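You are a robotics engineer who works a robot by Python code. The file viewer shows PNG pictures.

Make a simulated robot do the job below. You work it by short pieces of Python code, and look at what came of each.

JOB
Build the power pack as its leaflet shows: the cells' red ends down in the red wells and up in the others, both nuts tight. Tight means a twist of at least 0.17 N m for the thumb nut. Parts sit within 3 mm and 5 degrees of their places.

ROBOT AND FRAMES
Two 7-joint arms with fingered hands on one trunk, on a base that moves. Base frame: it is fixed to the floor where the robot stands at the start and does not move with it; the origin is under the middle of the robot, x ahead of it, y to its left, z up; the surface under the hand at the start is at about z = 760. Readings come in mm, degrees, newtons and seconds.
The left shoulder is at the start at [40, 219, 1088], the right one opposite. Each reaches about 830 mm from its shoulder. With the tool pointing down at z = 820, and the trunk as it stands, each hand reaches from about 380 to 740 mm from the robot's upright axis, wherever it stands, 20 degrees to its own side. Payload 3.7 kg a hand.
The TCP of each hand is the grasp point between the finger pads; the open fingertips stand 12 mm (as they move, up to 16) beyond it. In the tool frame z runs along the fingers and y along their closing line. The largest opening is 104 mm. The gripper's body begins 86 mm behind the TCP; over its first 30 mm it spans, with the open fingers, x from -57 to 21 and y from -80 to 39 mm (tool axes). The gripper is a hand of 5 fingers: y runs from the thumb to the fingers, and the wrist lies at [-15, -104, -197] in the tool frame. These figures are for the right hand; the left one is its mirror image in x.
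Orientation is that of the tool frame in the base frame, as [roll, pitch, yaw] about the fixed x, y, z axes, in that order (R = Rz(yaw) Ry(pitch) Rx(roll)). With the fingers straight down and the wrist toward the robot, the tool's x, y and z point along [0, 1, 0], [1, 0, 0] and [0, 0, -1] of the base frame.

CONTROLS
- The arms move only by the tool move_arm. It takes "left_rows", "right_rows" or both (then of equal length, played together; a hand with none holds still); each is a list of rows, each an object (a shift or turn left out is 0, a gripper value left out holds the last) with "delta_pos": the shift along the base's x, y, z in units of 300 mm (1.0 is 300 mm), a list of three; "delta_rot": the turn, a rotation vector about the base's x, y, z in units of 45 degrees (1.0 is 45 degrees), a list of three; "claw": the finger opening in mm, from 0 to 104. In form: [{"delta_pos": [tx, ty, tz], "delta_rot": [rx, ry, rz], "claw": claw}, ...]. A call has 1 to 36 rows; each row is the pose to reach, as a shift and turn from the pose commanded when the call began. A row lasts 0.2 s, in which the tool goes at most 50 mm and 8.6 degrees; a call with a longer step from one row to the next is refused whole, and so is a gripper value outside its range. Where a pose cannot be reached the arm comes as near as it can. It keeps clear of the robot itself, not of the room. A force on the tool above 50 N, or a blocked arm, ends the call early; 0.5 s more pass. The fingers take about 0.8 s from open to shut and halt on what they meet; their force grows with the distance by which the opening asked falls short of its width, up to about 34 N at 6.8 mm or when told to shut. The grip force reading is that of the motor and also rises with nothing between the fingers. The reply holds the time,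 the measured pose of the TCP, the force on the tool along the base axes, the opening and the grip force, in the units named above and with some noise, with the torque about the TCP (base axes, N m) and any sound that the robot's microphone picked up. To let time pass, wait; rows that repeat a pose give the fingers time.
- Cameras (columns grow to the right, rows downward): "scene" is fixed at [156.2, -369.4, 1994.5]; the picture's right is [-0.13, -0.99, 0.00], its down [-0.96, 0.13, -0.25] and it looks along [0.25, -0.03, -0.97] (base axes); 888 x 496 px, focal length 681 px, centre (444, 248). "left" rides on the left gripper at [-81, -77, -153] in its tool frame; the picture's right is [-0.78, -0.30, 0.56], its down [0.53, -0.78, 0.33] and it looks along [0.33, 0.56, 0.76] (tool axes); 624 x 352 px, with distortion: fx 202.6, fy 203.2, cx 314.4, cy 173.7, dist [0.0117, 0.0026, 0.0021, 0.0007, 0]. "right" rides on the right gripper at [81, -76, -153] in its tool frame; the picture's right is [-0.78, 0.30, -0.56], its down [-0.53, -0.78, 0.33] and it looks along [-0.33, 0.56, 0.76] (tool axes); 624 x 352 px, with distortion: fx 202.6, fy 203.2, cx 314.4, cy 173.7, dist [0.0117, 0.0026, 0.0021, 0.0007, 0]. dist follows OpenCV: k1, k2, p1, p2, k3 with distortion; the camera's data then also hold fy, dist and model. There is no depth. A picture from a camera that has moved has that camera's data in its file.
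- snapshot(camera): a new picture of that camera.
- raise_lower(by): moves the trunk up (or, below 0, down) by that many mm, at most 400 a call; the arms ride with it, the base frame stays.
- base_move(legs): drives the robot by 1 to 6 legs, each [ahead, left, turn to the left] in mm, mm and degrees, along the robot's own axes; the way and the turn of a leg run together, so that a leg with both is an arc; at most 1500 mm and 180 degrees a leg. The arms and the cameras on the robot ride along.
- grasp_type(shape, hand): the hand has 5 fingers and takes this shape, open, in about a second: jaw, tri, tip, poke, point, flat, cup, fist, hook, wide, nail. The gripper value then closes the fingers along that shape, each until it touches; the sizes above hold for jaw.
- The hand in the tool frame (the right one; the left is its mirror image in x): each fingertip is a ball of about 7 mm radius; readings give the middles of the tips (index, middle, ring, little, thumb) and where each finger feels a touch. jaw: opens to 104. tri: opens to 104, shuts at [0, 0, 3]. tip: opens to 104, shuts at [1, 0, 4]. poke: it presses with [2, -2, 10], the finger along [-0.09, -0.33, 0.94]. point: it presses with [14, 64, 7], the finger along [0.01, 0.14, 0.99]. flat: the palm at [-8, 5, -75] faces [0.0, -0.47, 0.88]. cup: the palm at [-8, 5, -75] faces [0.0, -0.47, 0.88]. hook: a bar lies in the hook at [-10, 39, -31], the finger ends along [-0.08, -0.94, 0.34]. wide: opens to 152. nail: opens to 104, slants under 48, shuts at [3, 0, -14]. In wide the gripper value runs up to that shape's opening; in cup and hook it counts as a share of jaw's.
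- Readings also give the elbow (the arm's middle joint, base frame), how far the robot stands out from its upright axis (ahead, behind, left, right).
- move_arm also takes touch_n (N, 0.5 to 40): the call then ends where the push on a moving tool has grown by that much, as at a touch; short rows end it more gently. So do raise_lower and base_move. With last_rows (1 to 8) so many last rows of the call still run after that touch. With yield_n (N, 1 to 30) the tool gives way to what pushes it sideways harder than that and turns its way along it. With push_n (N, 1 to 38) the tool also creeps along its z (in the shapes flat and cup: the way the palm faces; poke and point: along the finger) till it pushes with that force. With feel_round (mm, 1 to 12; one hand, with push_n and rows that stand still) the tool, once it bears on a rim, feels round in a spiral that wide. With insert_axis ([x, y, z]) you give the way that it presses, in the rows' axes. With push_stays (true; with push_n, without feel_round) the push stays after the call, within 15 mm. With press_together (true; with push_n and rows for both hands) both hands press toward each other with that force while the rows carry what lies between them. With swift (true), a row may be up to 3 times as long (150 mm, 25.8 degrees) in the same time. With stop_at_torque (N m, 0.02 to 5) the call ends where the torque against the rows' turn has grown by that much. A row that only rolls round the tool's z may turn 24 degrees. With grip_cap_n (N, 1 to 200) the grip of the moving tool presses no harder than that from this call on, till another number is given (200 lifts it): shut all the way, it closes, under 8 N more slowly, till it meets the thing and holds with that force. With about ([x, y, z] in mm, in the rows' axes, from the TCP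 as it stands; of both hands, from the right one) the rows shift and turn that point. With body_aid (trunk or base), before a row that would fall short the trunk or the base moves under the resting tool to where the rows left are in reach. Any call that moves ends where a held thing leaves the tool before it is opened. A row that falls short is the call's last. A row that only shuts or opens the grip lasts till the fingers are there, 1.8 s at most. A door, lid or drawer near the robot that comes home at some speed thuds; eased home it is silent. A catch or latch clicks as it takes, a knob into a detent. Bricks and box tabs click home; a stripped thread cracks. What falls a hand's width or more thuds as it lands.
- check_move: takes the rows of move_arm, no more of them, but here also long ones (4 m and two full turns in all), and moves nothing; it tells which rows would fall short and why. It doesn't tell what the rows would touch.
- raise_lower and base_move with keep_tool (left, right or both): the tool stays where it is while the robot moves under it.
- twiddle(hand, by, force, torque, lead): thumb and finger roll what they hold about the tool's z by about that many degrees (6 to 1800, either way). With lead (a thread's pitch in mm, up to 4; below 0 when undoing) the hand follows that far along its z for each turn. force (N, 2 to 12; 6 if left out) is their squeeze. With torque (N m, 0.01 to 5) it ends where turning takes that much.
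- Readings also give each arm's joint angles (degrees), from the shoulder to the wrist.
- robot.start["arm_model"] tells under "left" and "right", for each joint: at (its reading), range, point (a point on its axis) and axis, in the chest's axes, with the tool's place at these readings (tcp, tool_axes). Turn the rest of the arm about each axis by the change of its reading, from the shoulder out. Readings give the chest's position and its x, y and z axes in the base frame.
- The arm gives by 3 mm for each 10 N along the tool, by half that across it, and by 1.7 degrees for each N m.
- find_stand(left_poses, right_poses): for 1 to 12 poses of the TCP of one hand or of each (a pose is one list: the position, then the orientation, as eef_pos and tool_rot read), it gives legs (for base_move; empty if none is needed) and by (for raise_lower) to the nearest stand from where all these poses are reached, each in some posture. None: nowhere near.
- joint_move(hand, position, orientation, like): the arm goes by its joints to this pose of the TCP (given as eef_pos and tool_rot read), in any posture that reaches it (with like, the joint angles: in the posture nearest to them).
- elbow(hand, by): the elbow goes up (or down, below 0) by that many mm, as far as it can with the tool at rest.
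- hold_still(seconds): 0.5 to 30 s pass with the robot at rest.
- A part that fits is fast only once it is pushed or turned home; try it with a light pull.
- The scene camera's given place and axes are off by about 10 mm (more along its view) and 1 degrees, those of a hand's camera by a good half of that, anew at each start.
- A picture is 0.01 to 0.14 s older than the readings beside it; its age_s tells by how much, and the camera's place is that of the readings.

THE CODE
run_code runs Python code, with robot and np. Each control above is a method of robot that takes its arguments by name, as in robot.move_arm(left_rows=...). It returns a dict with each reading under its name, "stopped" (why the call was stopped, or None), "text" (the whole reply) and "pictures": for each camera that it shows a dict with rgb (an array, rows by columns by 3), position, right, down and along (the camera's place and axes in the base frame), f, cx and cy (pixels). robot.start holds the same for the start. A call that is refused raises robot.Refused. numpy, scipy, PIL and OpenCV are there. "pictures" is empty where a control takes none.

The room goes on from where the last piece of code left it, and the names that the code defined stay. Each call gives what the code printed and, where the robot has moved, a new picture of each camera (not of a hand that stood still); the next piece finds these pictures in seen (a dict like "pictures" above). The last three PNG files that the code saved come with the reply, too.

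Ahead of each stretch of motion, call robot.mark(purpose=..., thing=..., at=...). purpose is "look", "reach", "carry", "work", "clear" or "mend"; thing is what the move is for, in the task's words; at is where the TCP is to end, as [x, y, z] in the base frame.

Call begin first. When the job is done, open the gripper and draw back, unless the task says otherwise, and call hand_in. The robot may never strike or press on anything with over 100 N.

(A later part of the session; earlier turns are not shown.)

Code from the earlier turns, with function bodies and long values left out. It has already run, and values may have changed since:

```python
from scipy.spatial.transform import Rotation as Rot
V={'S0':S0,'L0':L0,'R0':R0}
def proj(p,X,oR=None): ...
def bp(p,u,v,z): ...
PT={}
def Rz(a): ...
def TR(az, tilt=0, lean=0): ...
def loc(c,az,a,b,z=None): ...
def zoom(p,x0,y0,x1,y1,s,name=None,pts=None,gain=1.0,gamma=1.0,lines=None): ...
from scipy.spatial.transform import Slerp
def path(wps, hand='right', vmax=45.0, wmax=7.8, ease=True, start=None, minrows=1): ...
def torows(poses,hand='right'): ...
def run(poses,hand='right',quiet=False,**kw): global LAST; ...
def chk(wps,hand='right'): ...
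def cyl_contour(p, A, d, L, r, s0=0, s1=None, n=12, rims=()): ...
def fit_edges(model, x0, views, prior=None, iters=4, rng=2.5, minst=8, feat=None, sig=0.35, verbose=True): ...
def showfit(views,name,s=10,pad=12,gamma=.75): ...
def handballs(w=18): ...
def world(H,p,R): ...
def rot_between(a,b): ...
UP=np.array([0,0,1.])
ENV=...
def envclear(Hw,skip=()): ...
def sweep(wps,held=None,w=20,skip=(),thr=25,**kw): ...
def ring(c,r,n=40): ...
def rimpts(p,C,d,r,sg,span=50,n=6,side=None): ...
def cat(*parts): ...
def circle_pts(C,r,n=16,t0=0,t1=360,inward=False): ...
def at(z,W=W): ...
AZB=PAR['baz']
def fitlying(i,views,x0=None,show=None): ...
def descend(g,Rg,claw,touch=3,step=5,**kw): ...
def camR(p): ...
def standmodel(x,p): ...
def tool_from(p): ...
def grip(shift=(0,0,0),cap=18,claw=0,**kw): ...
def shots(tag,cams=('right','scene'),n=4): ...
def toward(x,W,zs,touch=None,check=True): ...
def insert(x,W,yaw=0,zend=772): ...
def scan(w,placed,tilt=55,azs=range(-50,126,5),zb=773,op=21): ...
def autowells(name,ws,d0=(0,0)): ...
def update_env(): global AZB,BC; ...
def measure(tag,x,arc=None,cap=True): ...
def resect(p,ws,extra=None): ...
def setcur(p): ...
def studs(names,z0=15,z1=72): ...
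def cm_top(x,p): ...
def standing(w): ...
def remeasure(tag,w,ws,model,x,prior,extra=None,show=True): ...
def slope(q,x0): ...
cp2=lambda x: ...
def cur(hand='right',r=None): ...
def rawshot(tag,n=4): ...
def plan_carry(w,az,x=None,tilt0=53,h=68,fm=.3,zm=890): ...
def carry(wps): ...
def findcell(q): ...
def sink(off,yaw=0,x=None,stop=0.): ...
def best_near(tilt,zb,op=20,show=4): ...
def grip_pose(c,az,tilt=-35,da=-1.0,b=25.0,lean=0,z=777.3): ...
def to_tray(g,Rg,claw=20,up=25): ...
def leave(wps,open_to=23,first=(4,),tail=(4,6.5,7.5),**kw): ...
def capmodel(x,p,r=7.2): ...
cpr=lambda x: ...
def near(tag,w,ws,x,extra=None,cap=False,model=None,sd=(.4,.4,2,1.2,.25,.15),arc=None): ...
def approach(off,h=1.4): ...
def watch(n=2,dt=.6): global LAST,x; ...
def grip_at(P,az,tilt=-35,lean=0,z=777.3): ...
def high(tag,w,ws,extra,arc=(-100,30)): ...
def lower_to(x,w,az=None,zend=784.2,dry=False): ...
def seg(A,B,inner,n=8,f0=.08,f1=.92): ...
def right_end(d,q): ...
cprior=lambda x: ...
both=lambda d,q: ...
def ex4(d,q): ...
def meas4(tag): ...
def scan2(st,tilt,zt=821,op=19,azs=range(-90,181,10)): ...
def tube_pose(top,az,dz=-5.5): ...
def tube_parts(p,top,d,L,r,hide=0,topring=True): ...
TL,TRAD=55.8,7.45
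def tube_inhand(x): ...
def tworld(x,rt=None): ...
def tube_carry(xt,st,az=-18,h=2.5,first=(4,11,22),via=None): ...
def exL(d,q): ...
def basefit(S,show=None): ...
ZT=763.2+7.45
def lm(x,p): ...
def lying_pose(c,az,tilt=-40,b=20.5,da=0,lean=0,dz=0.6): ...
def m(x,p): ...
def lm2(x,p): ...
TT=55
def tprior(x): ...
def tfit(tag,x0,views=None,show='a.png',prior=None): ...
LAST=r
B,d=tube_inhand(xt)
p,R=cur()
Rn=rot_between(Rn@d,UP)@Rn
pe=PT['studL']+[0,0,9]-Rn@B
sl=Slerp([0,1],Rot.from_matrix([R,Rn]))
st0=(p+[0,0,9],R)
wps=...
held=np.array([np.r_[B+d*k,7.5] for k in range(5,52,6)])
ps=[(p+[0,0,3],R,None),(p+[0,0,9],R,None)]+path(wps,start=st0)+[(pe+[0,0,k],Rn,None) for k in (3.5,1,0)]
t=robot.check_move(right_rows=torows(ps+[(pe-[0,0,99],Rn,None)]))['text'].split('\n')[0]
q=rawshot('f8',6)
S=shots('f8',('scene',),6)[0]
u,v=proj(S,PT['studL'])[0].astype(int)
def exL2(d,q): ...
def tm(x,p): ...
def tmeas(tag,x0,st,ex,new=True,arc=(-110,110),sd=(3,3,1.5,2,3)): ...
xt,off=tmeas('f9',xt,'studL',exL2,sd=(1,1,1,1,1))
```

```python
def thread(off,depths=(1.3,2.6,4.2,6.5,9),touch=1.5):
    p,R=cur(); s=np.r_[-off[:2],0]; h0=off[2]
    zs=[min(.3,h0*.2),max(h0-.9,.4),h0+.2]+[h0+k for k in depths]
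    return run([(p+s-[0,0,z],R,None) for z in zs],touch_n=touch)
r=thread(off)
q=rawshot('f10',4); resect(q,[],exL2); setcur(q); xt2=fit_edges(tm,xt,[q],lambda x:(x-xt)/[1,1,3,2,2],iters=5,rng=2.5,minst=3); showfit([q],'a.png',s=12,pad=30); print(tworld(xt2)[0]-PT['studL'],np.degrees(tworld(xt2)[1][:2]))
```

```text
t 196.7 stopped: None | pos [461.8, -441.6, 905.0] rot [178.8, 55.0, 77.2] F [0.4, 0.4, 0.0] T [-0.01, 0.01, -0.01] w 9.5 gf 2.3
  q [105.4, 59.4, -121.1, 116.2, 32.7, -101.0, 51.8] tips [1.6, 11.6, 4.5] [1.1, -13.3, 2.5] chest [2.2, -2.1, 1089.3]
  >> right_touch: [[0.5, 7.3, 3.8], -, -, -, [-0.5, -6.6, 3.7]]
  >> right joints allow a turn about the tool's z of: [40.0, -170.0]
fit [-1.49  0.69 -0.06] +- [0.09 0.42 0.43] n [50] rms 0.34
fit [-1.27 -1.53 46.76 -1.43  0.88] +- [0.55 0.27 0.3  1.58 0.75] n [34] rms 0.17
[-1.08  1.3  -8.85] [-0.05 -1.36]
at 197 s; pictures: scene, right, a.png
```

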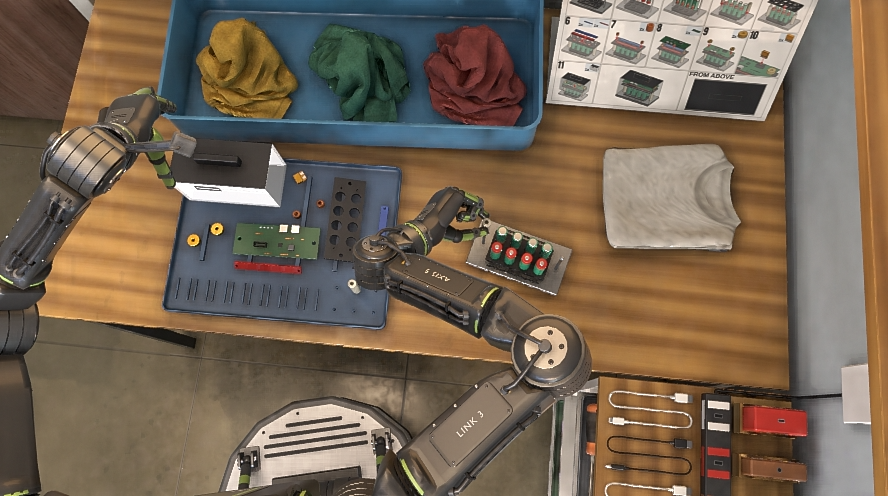

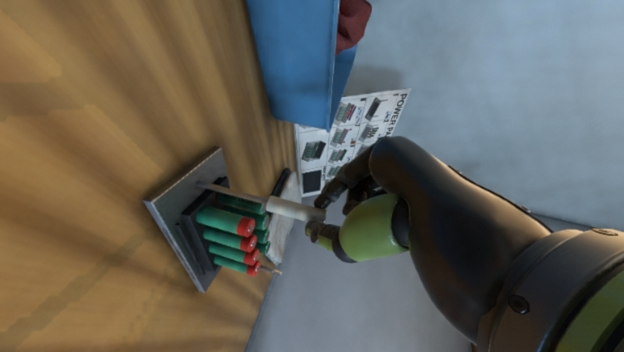

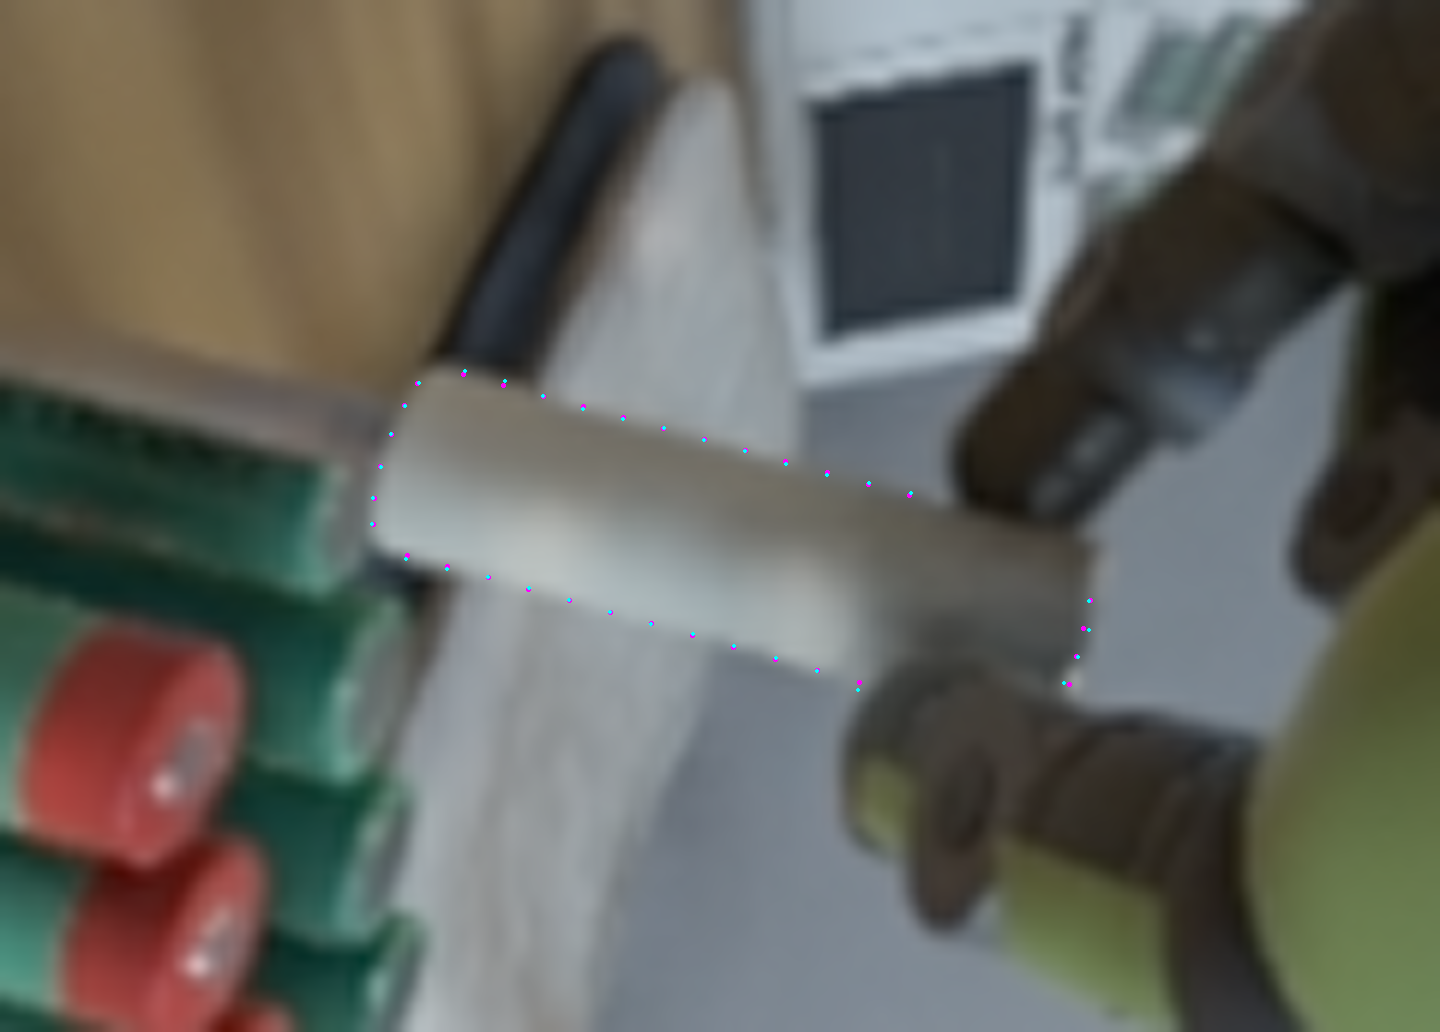

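```python
def slide(xt,st,zend=772.75,yaw=0,n=17,touch=2.5,tail=(3,1.2,0,-1)):
    p,R=cur(); B,d=tube_inhand(xt); G=B+d*xt[2]; Gw=p+R@G; H=(p+R@B)[2]-zend; ps=[]
    hs=list(np.linspace(H,tail[0],n+1)[1:])+list(tail[1:])
    for i,h in enumerate(hs):
        f=min(1,(i+1)/5); Ri=Rz(yaw*min(1,(i+1)/8))@R
        ps.append((np.r_[Gw[:2]+(PT[st]-Gw)[:2]*f,Gw[2]-(H-h)]-Ri@G,Ri,None))
    print({n:round(float(v),1) for n,v in envclear(world(handballs(19),*ps[-1][:2])).items() if v<15})
    t=robot.check_move(right_rows=torows(ps))['text'].split('\n')[0]; assert t.startswith('every'),t
    r=run(ps,touch_n=touch); print('bottom',tworld(xt)[0][2]); return r
r=slide(xt2,'studL',yaw=-6)
```

```text
{'studL': 6.2, 'N1': 10.0}
t 200.9 stopped: None | pos [465.2, -442.5, 822.7] rot [178.9, 54.7, 71.4] F [-0.2, 0.1, 1.9] T [0.0, 0.0, -0.02] w 9.5 gf 2.8
  q [92.7, 52.8, -121.7, 106.4, 30.8, -99.8, 63.1] tips [1.6, 11.6, 4.5] [-0.8, -12.7, 2.5] chest [2.1, -1.6, 1093.7]
  >> right_touch: [[0.1, 6.4, 4.2], -, -, -, [0.4, -6.3, 4.6]]
  >> right joints allow a turn about the tool's z of: [60.0, -170.0]
bottom 773.2511003138603
at 201 s; pictures: scene, right
```

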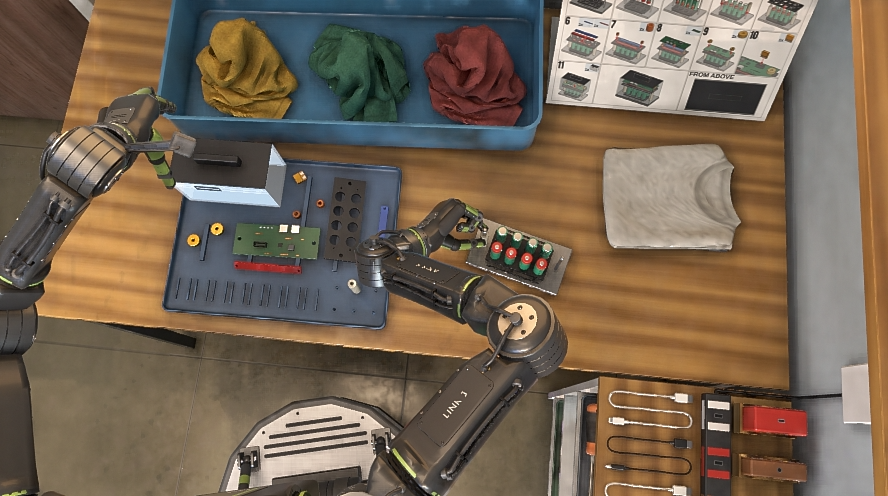

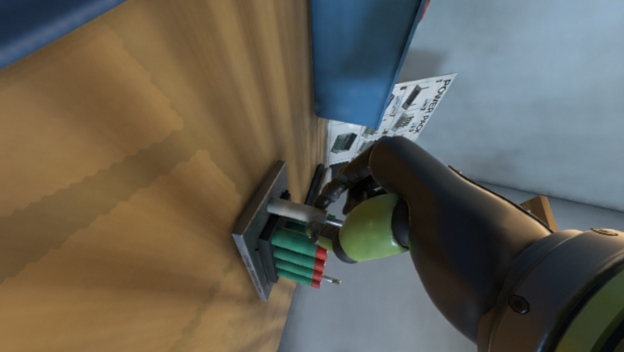

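```python
ENV['tubeL']=('c',PT['studL'],7.5,829)
TT=47; RT0=TR(0,TT); LV=RT0.T@np.array([[0,1,0],[1,0,0],[0,0,1.]]).T
topB=np.array([410.3,-205.7,821.2]); ENV['tubeB']=('c',topB,7.5,822)
g,Rg=tube_pose(topB,0,dz=-7); p,R=cur(); x0v=np.array([-R[1,1],R[0,1],0]); sl=Slerp([0,1],Rot.from_matrix([R,Rg]))
wps=[(p+x0v*16+[0,0,16],R,24),(p+x0v*50+[-5,0,40],sl(.15).as_matrix(),26),(np.r_[p[:2]+(g-p)[:2]*.7,866],sl(.75).as_matrix(),26),(g+[0,0,36],Rg,26),(g+[0,0,26],Rg,26)]
sweep(wps,w=24,skip=('tubeL',)); t=chk(wps+[(g,Rg,26)]); assert t.startswith('every')
robot.mark(purpose='reach',thing='second white tube',at=[float(v) for v in g])
r=leave(wps,open_to=24,first=(2,))
q=rawshot('tB'); x0=topB.copy()
def m(x,p): return cat(*tube_parts(p,np.array(x[:3]),UP,TL,TRAD,topring=False),rimpts(p,np.array(x[:3]),UP,TRAD,1,side=1))
S=V['St0']
def m2(x,p): return cat(circle_pts(np.array(x[:3]),TRAD,16)) if p['cam']=='scene' else m(x,p)
ys=fit_edges(m2,x0,[S],lambda x:np.array([(x[2]-821.2)/.3]),iters=4,rng=2)
y=fit_edges(m,x0,[q],lambda x:(x-x0)/[1,1,1],iters=5,rng=2.5,minst=4); showfit([q],'a.png',s=12,pad=24)
```

```text
clear {'studL': (10.5, 0.03), 'F1': (24.3, 0.03), 'N1': (16.3, 0.03), 'tubeB': (14.3, 1.0)} rows 8
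every row is in reach
t 204.8 stopped: None | pos [409.0, -202.9, 834.2] rot [-179.5, 47.1, 90.1] F [-0.5, 0.7, -0.4] T [0.03, -0.01, 0.02] w 23.6 gf 0.1
  q [101.7, 19.8, -126.1, 123.8, 53.0, -107.6, 90.8] tips [-0.1, 19.8, 3.6] [-0.8, -20.4, 2.9] chest [2.1, -0.2, 1092.3]
  >> right joints allow a turn about the tool's z of: [80.0, -210.0]
fit [ 411.19 -205.64  821.2 ] +- [0.24 0.23 0.3 ] n [16] rms 0.12
fit [ 409.76 -204.52  822.09] +- [0.27 0.6  0.32] n [36] rms 0.28
at 205 s; pictures: scene, right, a.png
```

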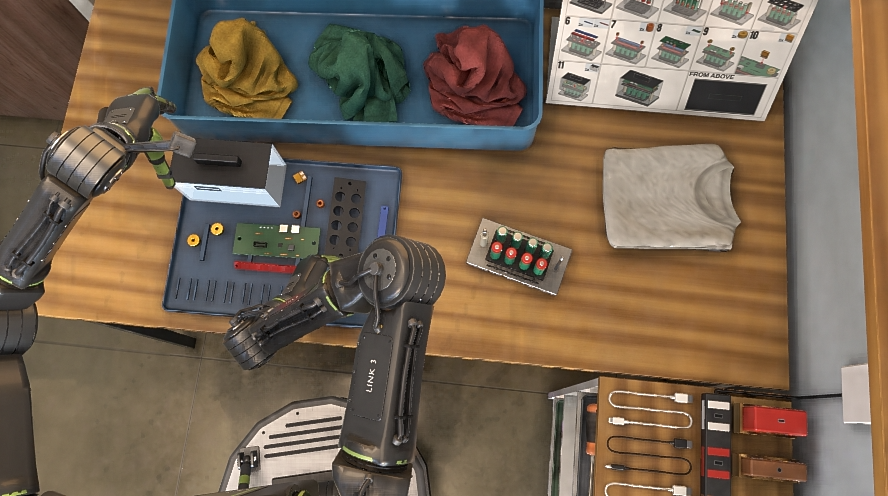

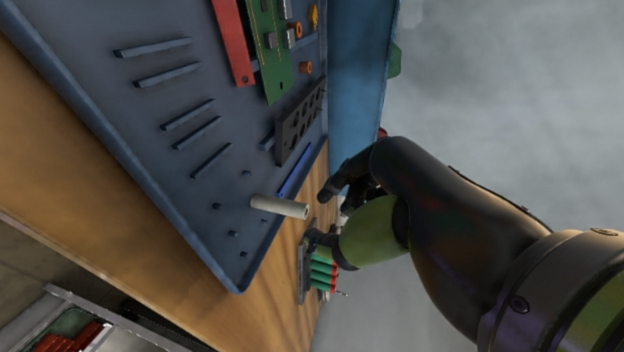

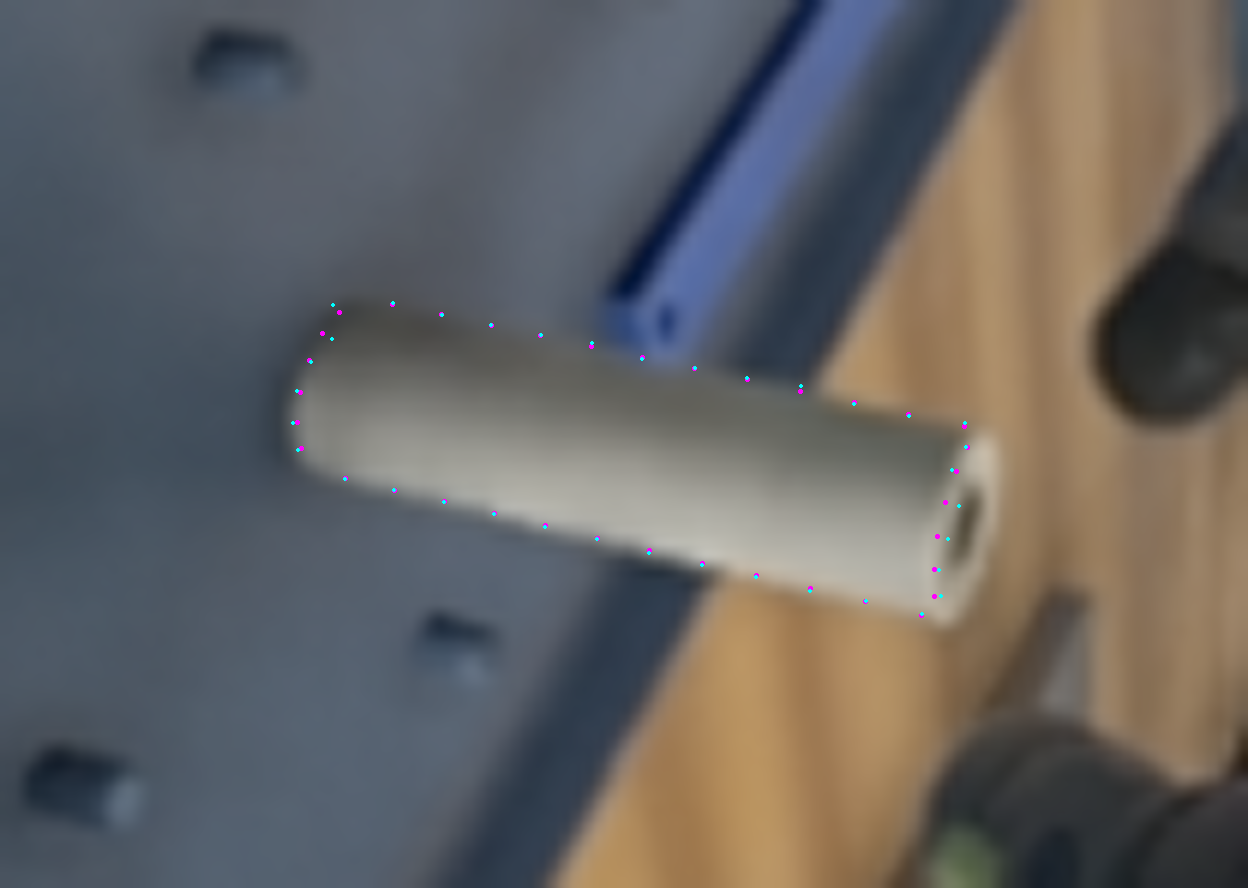

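```python
topB=np.array([409.9,-205.0,821.7])
g,Rg=tube_pose(topB+[0.4,1.5,0],0,dz=-7.8)
r=descend(g,Rg,22)
q=rawshot('tB2')
def m(x,p): return cat(*tube_parts(p,np.array(x[:3]),UP,TL,TRAD,hide=12,topring=False),rimpts(p,np.array(x[:3]),UP,TRAD,1,side=1,span=25,n=4))
y=fit_edges(m,topB,[q],lambda x:(x-topB)/[1,1,1],iters=5,rng=2.5,minst=4); showfit([q],'b.png',s=12,pad=24)
sh=tube_pose(y+[0.4,1.5,0],0,dz=-7.8)[0]-cur()[0]; print('shift',sh)
if np.abs(sh).max()<2.5:
    p,R=cur(); r=run([(p+sh*.8,R,0)]*2,grip_cap_n=3)
    xt,q=tfit('tB3',[-1.5,-.5,48,0,0])
```

```text
t 206.3 stopped: None | pos [408.7, -201.4, 817.3] rot [179.8, 47.2, 89.5] F [-0.3, -0.4, 0.2] T [-0.02, -0.01, 0.0] w 21.2 gf 0.1
  q [99.1, 18.7, -127.4, 122.3, 50.8, -107.6, 92.3] tips [0.0, 17.1, 4.7] [0.1, -19.6, 2.7] chest [2.0, -0.1, 1092.3]
  >> right joints allow a turn about the tool's z of: [80.0, -210.0]
fit [ 408.8  -205.57  821.66] +- [0.25 0.55 0.23] n [34] rms 0.2
shift [ 0.53  0.16 -0.21]
t 207.9 stopped: None | pos [410.4, -202.6, 816.1] rot [179.8, 47.2, 89.5] F [0.1, 1.0, 2.6] T [-0.03, -0.01, 0.0] w 5.4 gf 3.3
  q [99.1, 18.8, -127.5, 122.2, 50.6, -107.4, 92.2] tips [1.8, 10.5, 5.0] [0.2, -13.9, 2.9] chest [1.9, -0.0, 1092.3]
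  >> right_touch: [[0.8, 6.4, 4.9], -, -, -, [1.0, -8.1, 2.8]]
  >> right joints allow a turn about the tool's z of: [70.0, -210.0]
fit [-0.35 -1.7  47.83 -0.21  0.27] +- [0.6  0.28 0.33 0.76 0.45] n [34] rms 0.2
at 208 s; pictures: scene, right, b.png, a.png
```

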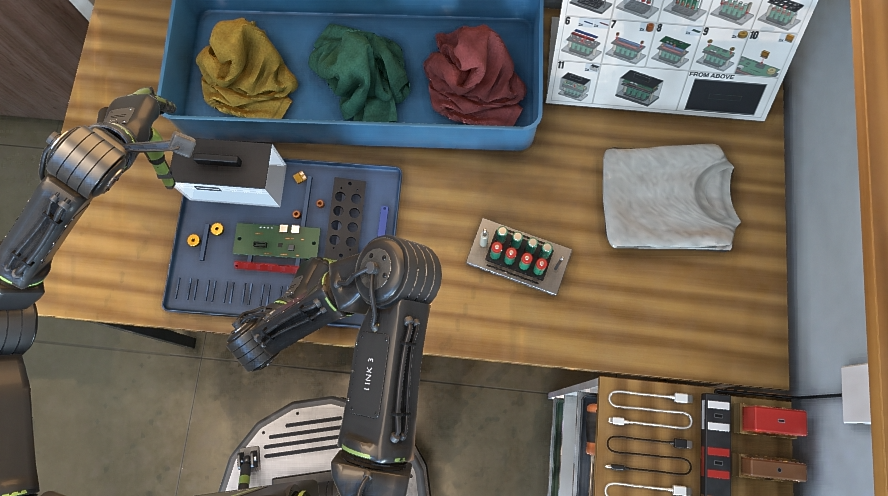

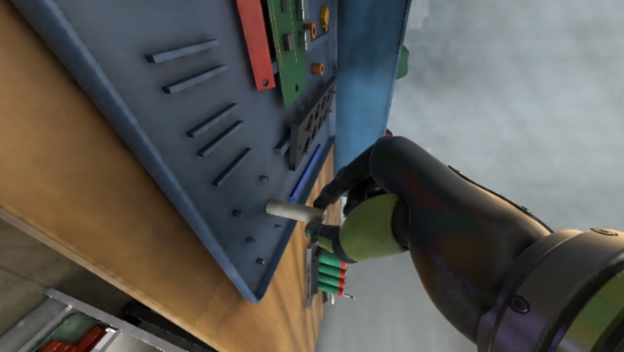

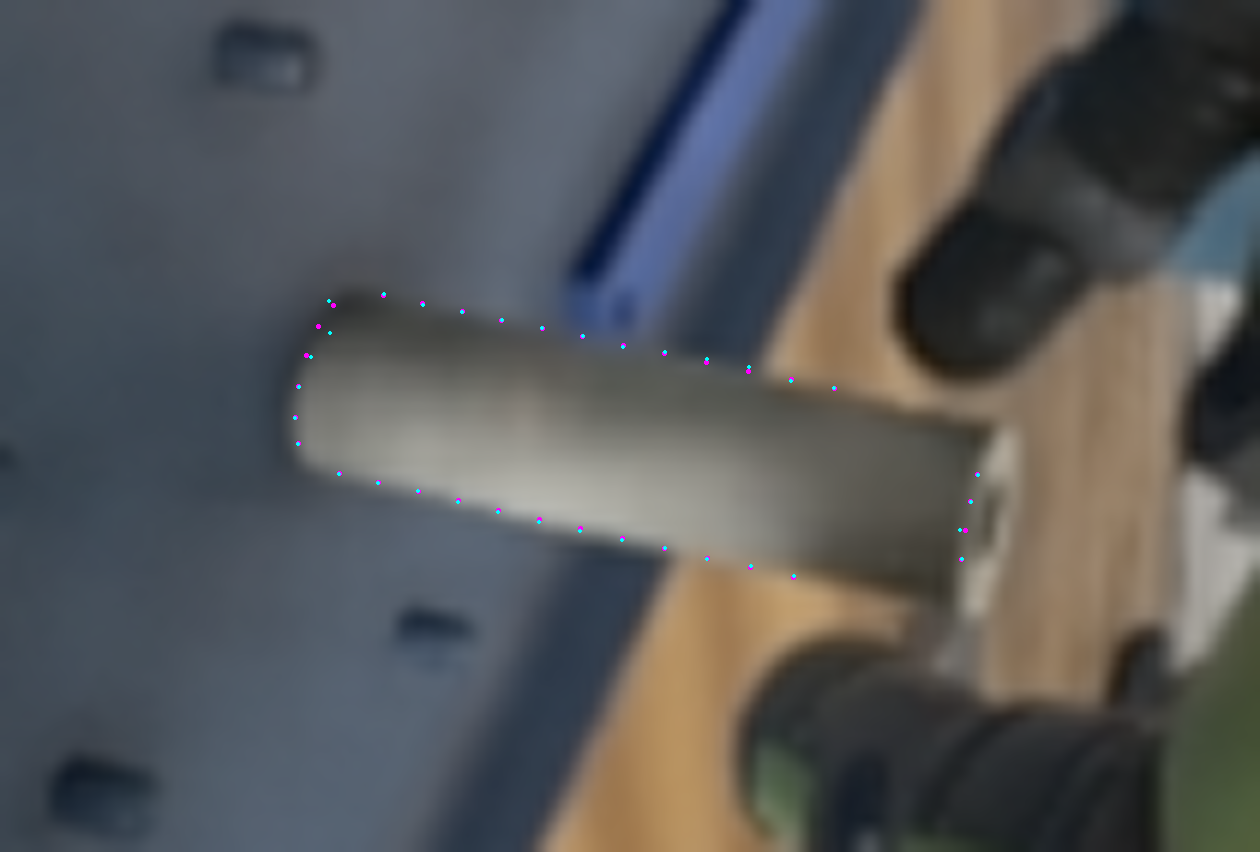

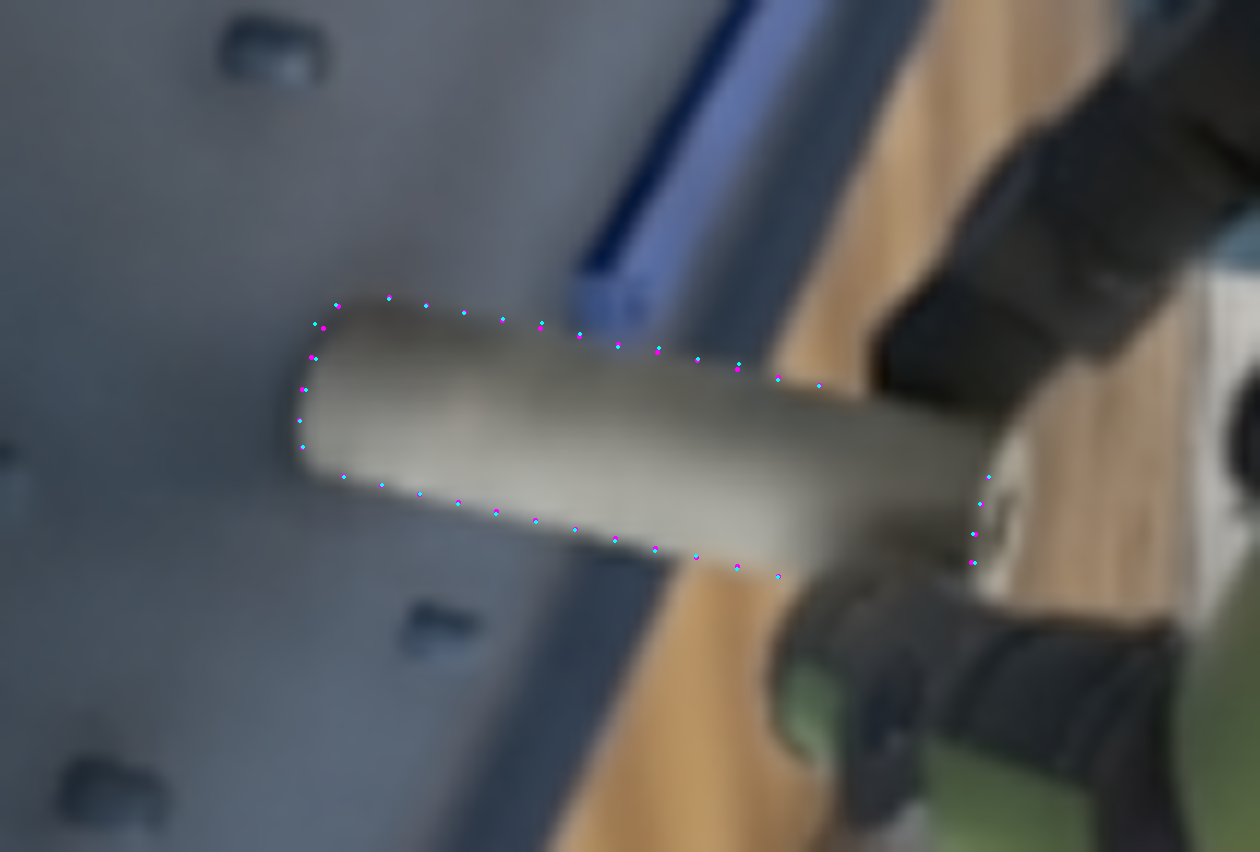

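```python
p,R=cur()
robot.mark(purpose='carry',thing='second white tube onto the right stud',at=[float(v) for v in np.r_[PT['studR'][:2],831]])
r=run([(p+[0,0,2],R,None)]+[(p+[0,0,5],R,None)]*4)
xt,q=tfit('tB4',xt)
```

```text
t 208.9 stopped: None | pos [409.4, -203.3, 820.7] rot [179.9, 47.2, 89.6] F [1.3, -0.1, 0.1] T [0.0, 0.03, -0.01] w 5.3 gf 3.0
  q [99.6, 19.1, -127.1, 122.6, 51.0, -107.6, 91.9] tips [1.8, 10.5, 5.0] [0.2, -13.9, 2.9] chest [2.1, -0.1, 1092.3]
  >> left_mean force: [0.25, 0.19, -0.3]
  >> right_mean force: [0.11, 0.0, -0.45]
  >> right_touch: [[0.9, 5.5, 5.1], -, -, -, [0.9, -8.3, 3.0]]
  >> right joints allow a turn about the tool's z of: [80.0, -210.0]
fit [ 0.47 -1.93 48.44 -0.98  0.68] +- [0.59 0.28 0.33 0.77 0.46] n [34] rms 0.22
at 209 s; pictures: scene, right, a.png
```

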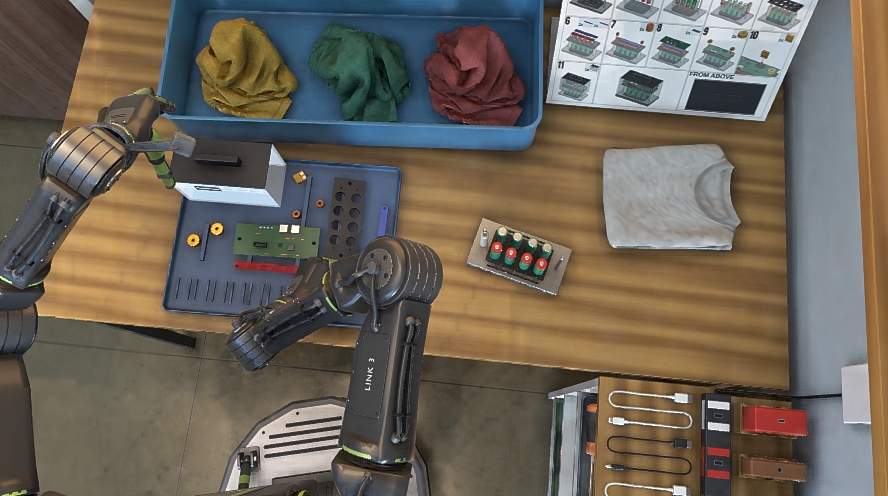

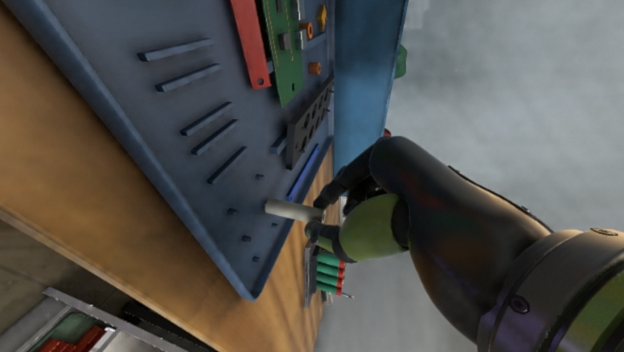

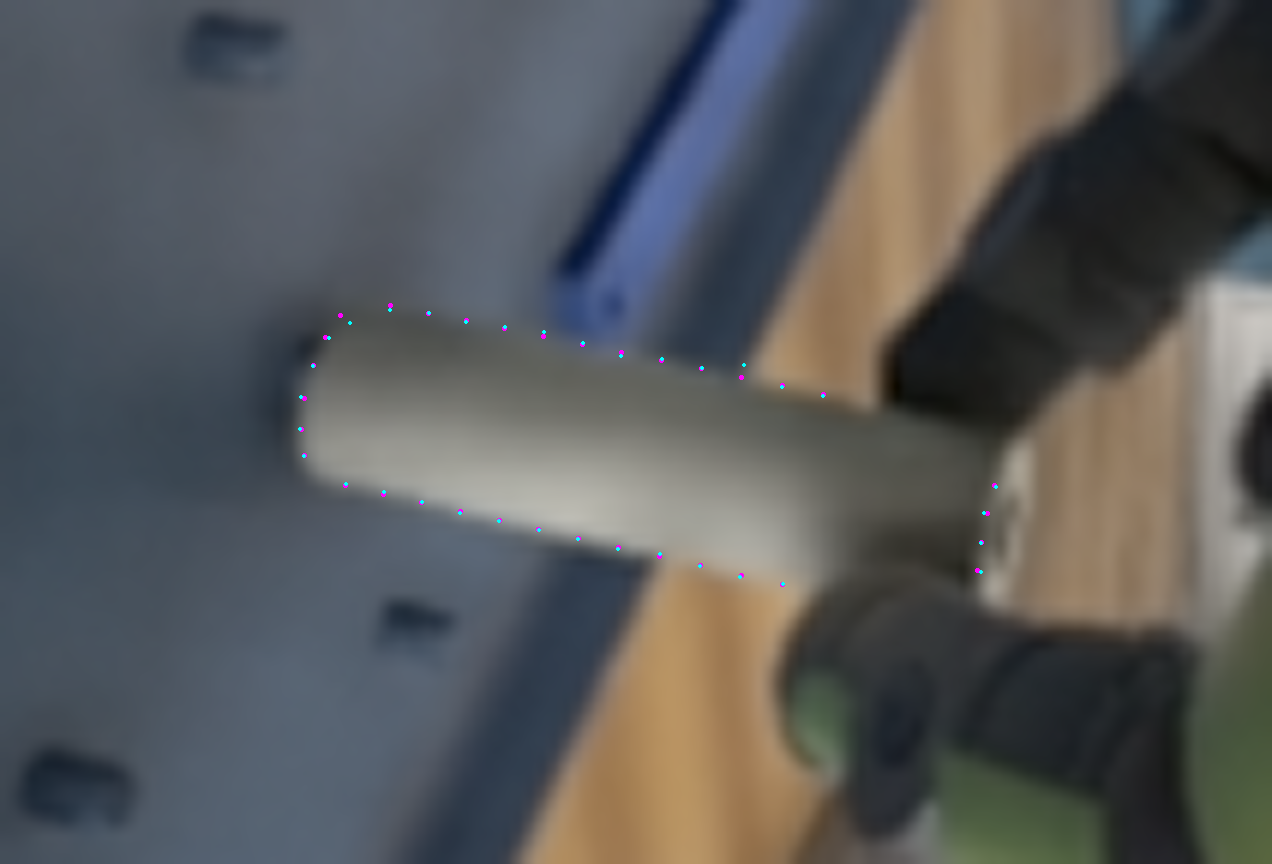

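```python
xt=np.array([0.0,-1.8,48.2,-0.6,0.5])
B,d=tube_inhand(xt); p,R=cur(); Rn=TR(-20,TT); Rn=rot_between(Rn@d,UP)@Rn; pe=PT['studR']+[0,0,6]-Rn@B; sl=Slerp([0,1],Rot.from_matrix([R,Rn]))
st0=(p+[0,0,12],R); ENV.pop('tubeB')
wps=[(p+[0,-8,38],R),(np.r_[p[:2]+(pe-p)[:2]*.35,912],sl(.35).as_matrix()),(np.r_[p[:2]+(pe-p)[:2]*.85,pe[2]+18],sl(.9).as_matrix()),(pe+[0,0,9],Rn)]
held=np.array([np.r_[B+d*k,7.5] for k in range(5,52,6)]); sweep(wps,held,start=st0,skip=('tray','table'))
ps=[(p+[0,0,4],R,None),(p+[0,0,12],R,None)]+path(wps,start=st0,vmax=38)+[(pe+[0,0,k],Rn,None) for k in (4,1.2,0)]
t=robot.check_move(right_rows=torows(ps+[(pe-[0,0,90],Rn,None)]))['text'].split('\n')[0]; print(t,len(ps)); assert t.startswith('every')
r=run(ps)
q=rawshot('tB5',6); S=shots('tB5',('scene',),6)[0]
zoom(q,150,90,360,270,6,'a.png',gamma=.7,pts={'L':PT['studL'],'Rb':PT['studRb'],'R':PT['studR'],'B':tworld(xt)[0]},lines=[[PT[k] for k in ('bsFL','bsNL','bsNR','bsFR')]])
u,v=proj(S,PT['studR'])[0].astype(int); zoom(S,u-22,v-26,u+22,v+22,16,'b.png',pts={'R':PT['studR'],'T':tworld(xt)[0]+[0,0,TL]})
```

```text
clear {'studR': (11.8, 1.0)} rows 10
every row is in reach 17
t 211.4 stopped: stopped in row 11 (right hand): the held thing left the tool; the commanded pose is now the measured one | pos [405.7, -397.1, 925.3] rot [179.9, 47.2, 78.8] F [0.8, 0.7, 0.2] T [0.0, 0.01, 0.02] w 0.0 gf 3.1
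  q [123.3, 60.0, -132.6, 131.5, 45.8, -102.1, 63.2] tips [2.8, 5.0, 4.2] [0.6, -8.1, 3.8] chest [1.6, -0.8, 1088.7]
  >> right joints allow a turn about the tool's z of: [40.0, -180.0]
  >> heard: thud
  >> stopped in row 11 (right hand): the held thing left the tool; the commanded pose is now the measured one
at 211 s; pictures: scene, right, a.png, b.png
```

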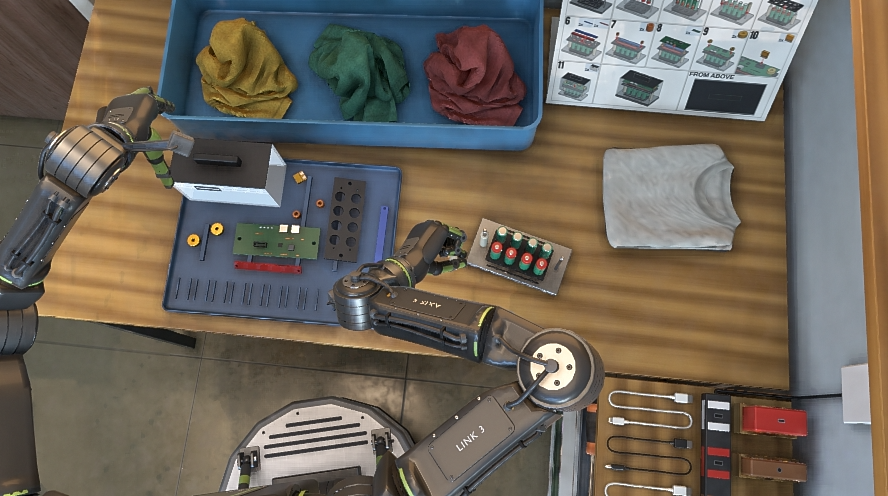

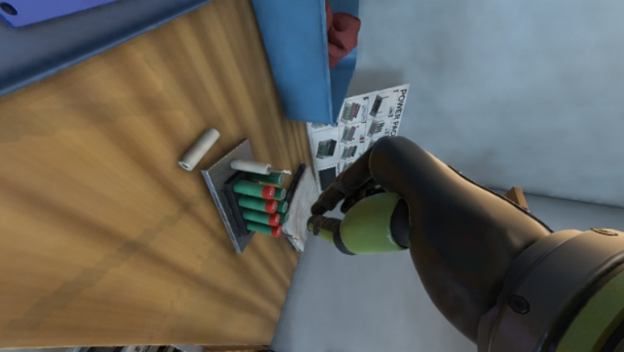

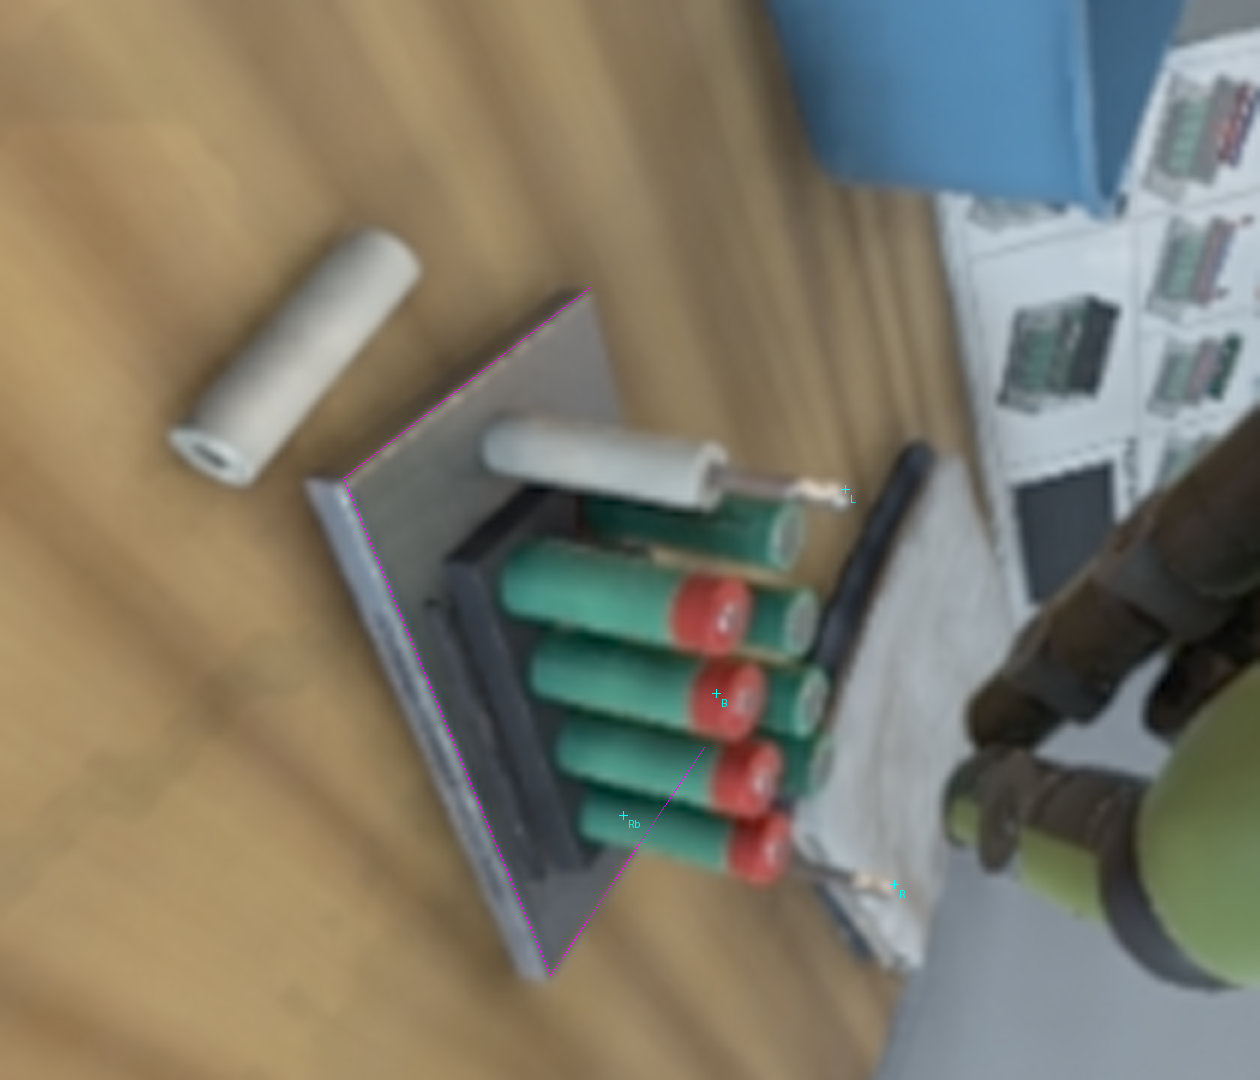

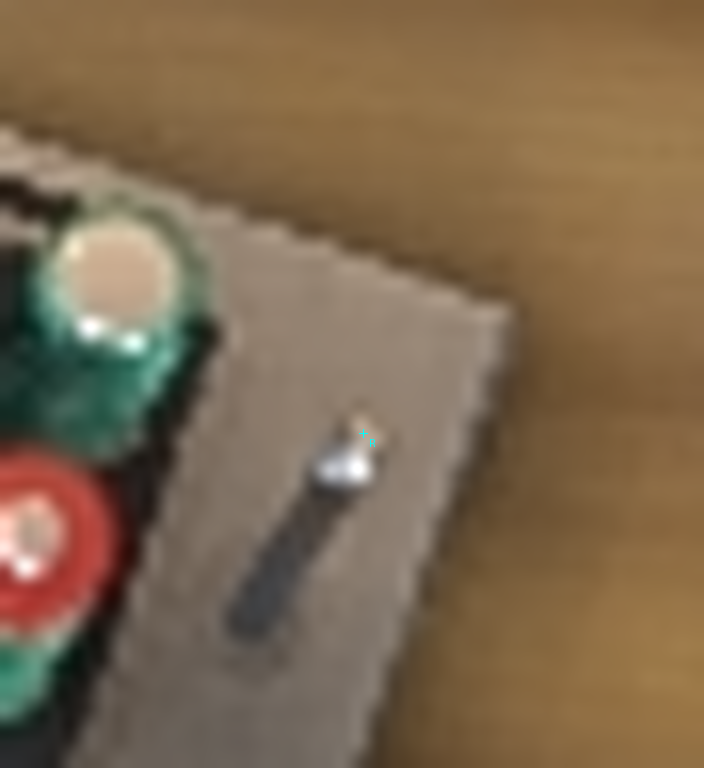

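```python
q=V['RtB5']; S=V['StB5']; basefit(S)
def exL3(d,q):
    eb=loc([0,0,0],AZB,0,1); ea=loc([0,0,0],AZB,1,0)
    return [cyl_contour(q,PT['studLb']+d,UP,90,2.9,60,76,4),seg(PT['bsNL']+d,PT['bsFL']+d,5*ea,8,.05,.95),seg(PT['bsNLb']+d,PT['bsNRb']+d,5*eb,8,.05,.95),seg(PT['hNLb']+d,PT['hFLb']+d,5*ea,4,.05,.3),cyl_contour(q,PT['studRb']+d,UP,90,2.9,72,86,4)]
resect(q,[],exL3); setcur(q)
e1=bp(q,150+212/6,90+455/6,ZT); e2=bp(q,150+388/6,90+255/6,ZT); print(e1,e2,np.linalg.norm(e1-e2))
def lm3(x,p):
    d=loc([0,0,0],x[2],0,1); c=np.r_[x[:2],ZT+x[3]]; A=c-d*TL/2
    return cat(cyl_contour(p,A,d,TL,TRAD,3,TL-3,14),rimpts(p,A,d,TRAD,-1),rimpts(p,A+d*TL,d,TRAD,1))
c=(e1+e2)/2; xl=fit_edges(lm3,[c[0],c[1],np.degrees(np.arctan2(*(e2-e1)[[1,0]])),0],[q],lambda x:np.array([x[3]/.3]),iters=6,rng=3); showfit([q],'a.png')
cT=np.r_[xl[:2],ZT]; AZL=xl[2]
for tilt in (-35,-30,-25):
    g,Rg=lying_pose(cT,AZL,tilt,b=19.5,lean=0,dz=0)
    print(tilt,g,{n:round(float(v),1) for n,v in envclear(world(handballs(22),g,Rg)).items() if v<25})
    print('    ',robot.check_move(right_rows=torows([(g+[0,10,70],Rg,None),(g,Rg,None)]))['text'].split('\n')[0][:300])
```

```text
fit [-0.07  0.16 -0.06] +- [0.19 0.15 0.2 ] n [36] rms 0.11
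fit [-2.23  0.1   0.09] +- [0.2  0.52 0.5 ] n [36] rms 0.36
[ 424.22 -384.74  770.65] [ 478.76 -396.97  770.65] 55.89951415257164
fit [ 451.15 -390.37  -12.29   -0.27] +- [0.18 0.28 0.46 0.28] n [40] rms 0.34
-35 [ 472.5  -395.33  773.23] {'studL': 12.0, 'bin': 21.4, 'table': -0.9, 'base': 4.0, 'tubeL': 7.5}
     right hand would fall short: row 2 (row 2: joint 6 at its end (1 is at the shoulder); short by 64.0 mm and 1.0 degrees; no clear posture reaches the last pose from here; it does with the base 100.0 mm ahead and 0.0 to the left; it does with the tool turned by [-6.0, -29.0, 0.0] degrees about the bas
-30 [ 472.27 -395.28  773.43] {'studL': 10.2, 'table': -0.9, 'base': 4.0, 'tubeL': 5.7}
     right hand would fall short: row 2 (row 2: the arm is stretched; short by 8.0 mm and 0.0 degrees; the last pose is in reach with the trunk moved by -50.0 mm; with body_aid the robot looks for a place from which the rows are in reach)
-25 [ 472.02 -395.22  773.61] {'studL': 7.6, 'table': -0.8, 'base': 3.9, 'tubeL': 3.1}
     every row is in reach
at 211 s; pictures: scene, a.png
```

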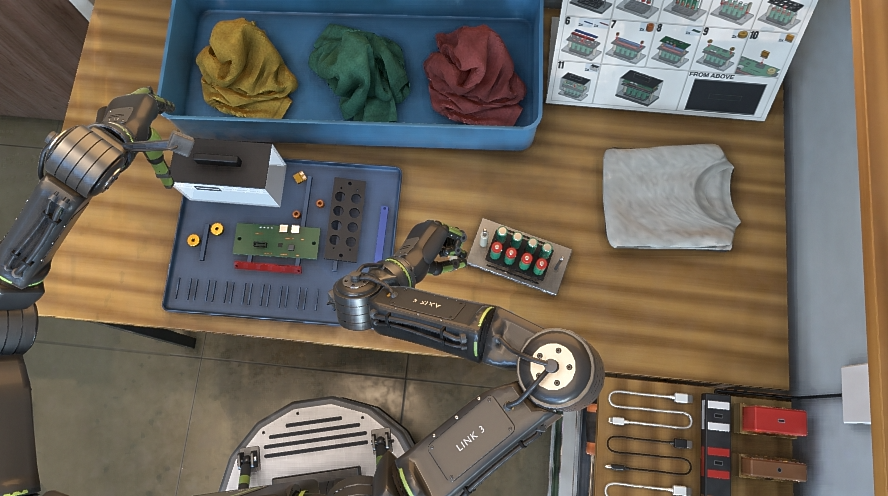

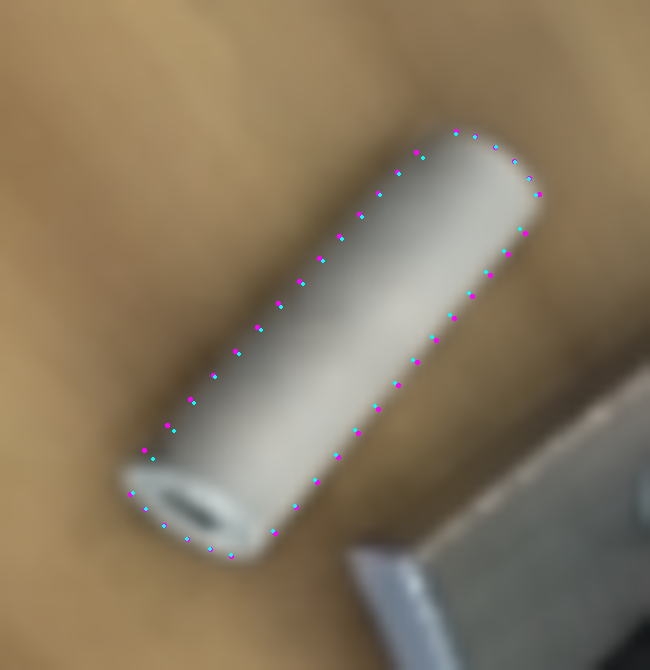

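```python
for dzt in (50,80,110):
  for tilt,lean in ((-31,-1),(-33,-2),(-35,-2)):
    g,Rg=lying_pose(cT,AZL,tilt,b=17.5,lean=lean,dz=0.3); U=np.array([0,0,dzt])
    Rn=TR(-20,tilt+90); pe=PT['studR']+[0,0,52]
    cl={n:round(float(v),1) for n,v in envclear(world(handballs(21),g,Rg)).items() if v<15 and n!='table'}
    t=robot.check_move(right_rows=torows([(g+[0,10,70]+U,Rg,None),(g+U,Rg,None),(g+U+[0,10,60],Rg,None),(pe+U,Rn,None),(pe+U-[0,0,80],Rn,None)]))['text'].split('\n')[0][:150]
    print(dzt,tilt,lean,cl,t)
print([l for l in LAST['text'].split('\n') if 'trunk' in l or 'left_eef' in l])
```

```text
50 -31 -1 {'studL': 10.0, 'base': 4.2, 'tubeL': 5.5} every row is in reach
50 -33 -2 {'studL': 11.3, 'base': 4.4, 'tubeL': 6.8} every row is in reach
50 -35 -2 {'studL': 11.9, 'base': 4.4, 'tubeL': 7.4} right hand would fall short: row 2 (row 2: joint 5, 6 at its end (1 is at the shoulder); short by 12.0 mm and 0.0 degrees; another posture of the arm 
80 -31 -1 {'studL': 10.0, 'base': 4.2, 'tubeL': 5.5} every row is in reach
80 -33 -2 {'studL': 11.3, 'base': 4.4, 'tubeL': 6.8} every row is in reach
80 -35 -2 {'studL': 11.9, 'base': 4.4, 'tubeL': 7.4} every row is in reach
110 -31 -1 {'studL': 10.0, 'base': 4.2, 'tubeL': 5.5} every row is in reach
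110 -33 -2 {'studL': 11.3, 'base': 4.4, 'tubeL': 6.8} every row is in reach
110 -35 -2 {'studL': 11.9, 'base': 4.4, 'tubeL': 7.4} every row is in reach
['left_eef_pos: [599.3, 10.1, 1069.1]', 'trunk travel left (down, up): [-327.0, 145.0]']
at 211 s; pictures: scene
```

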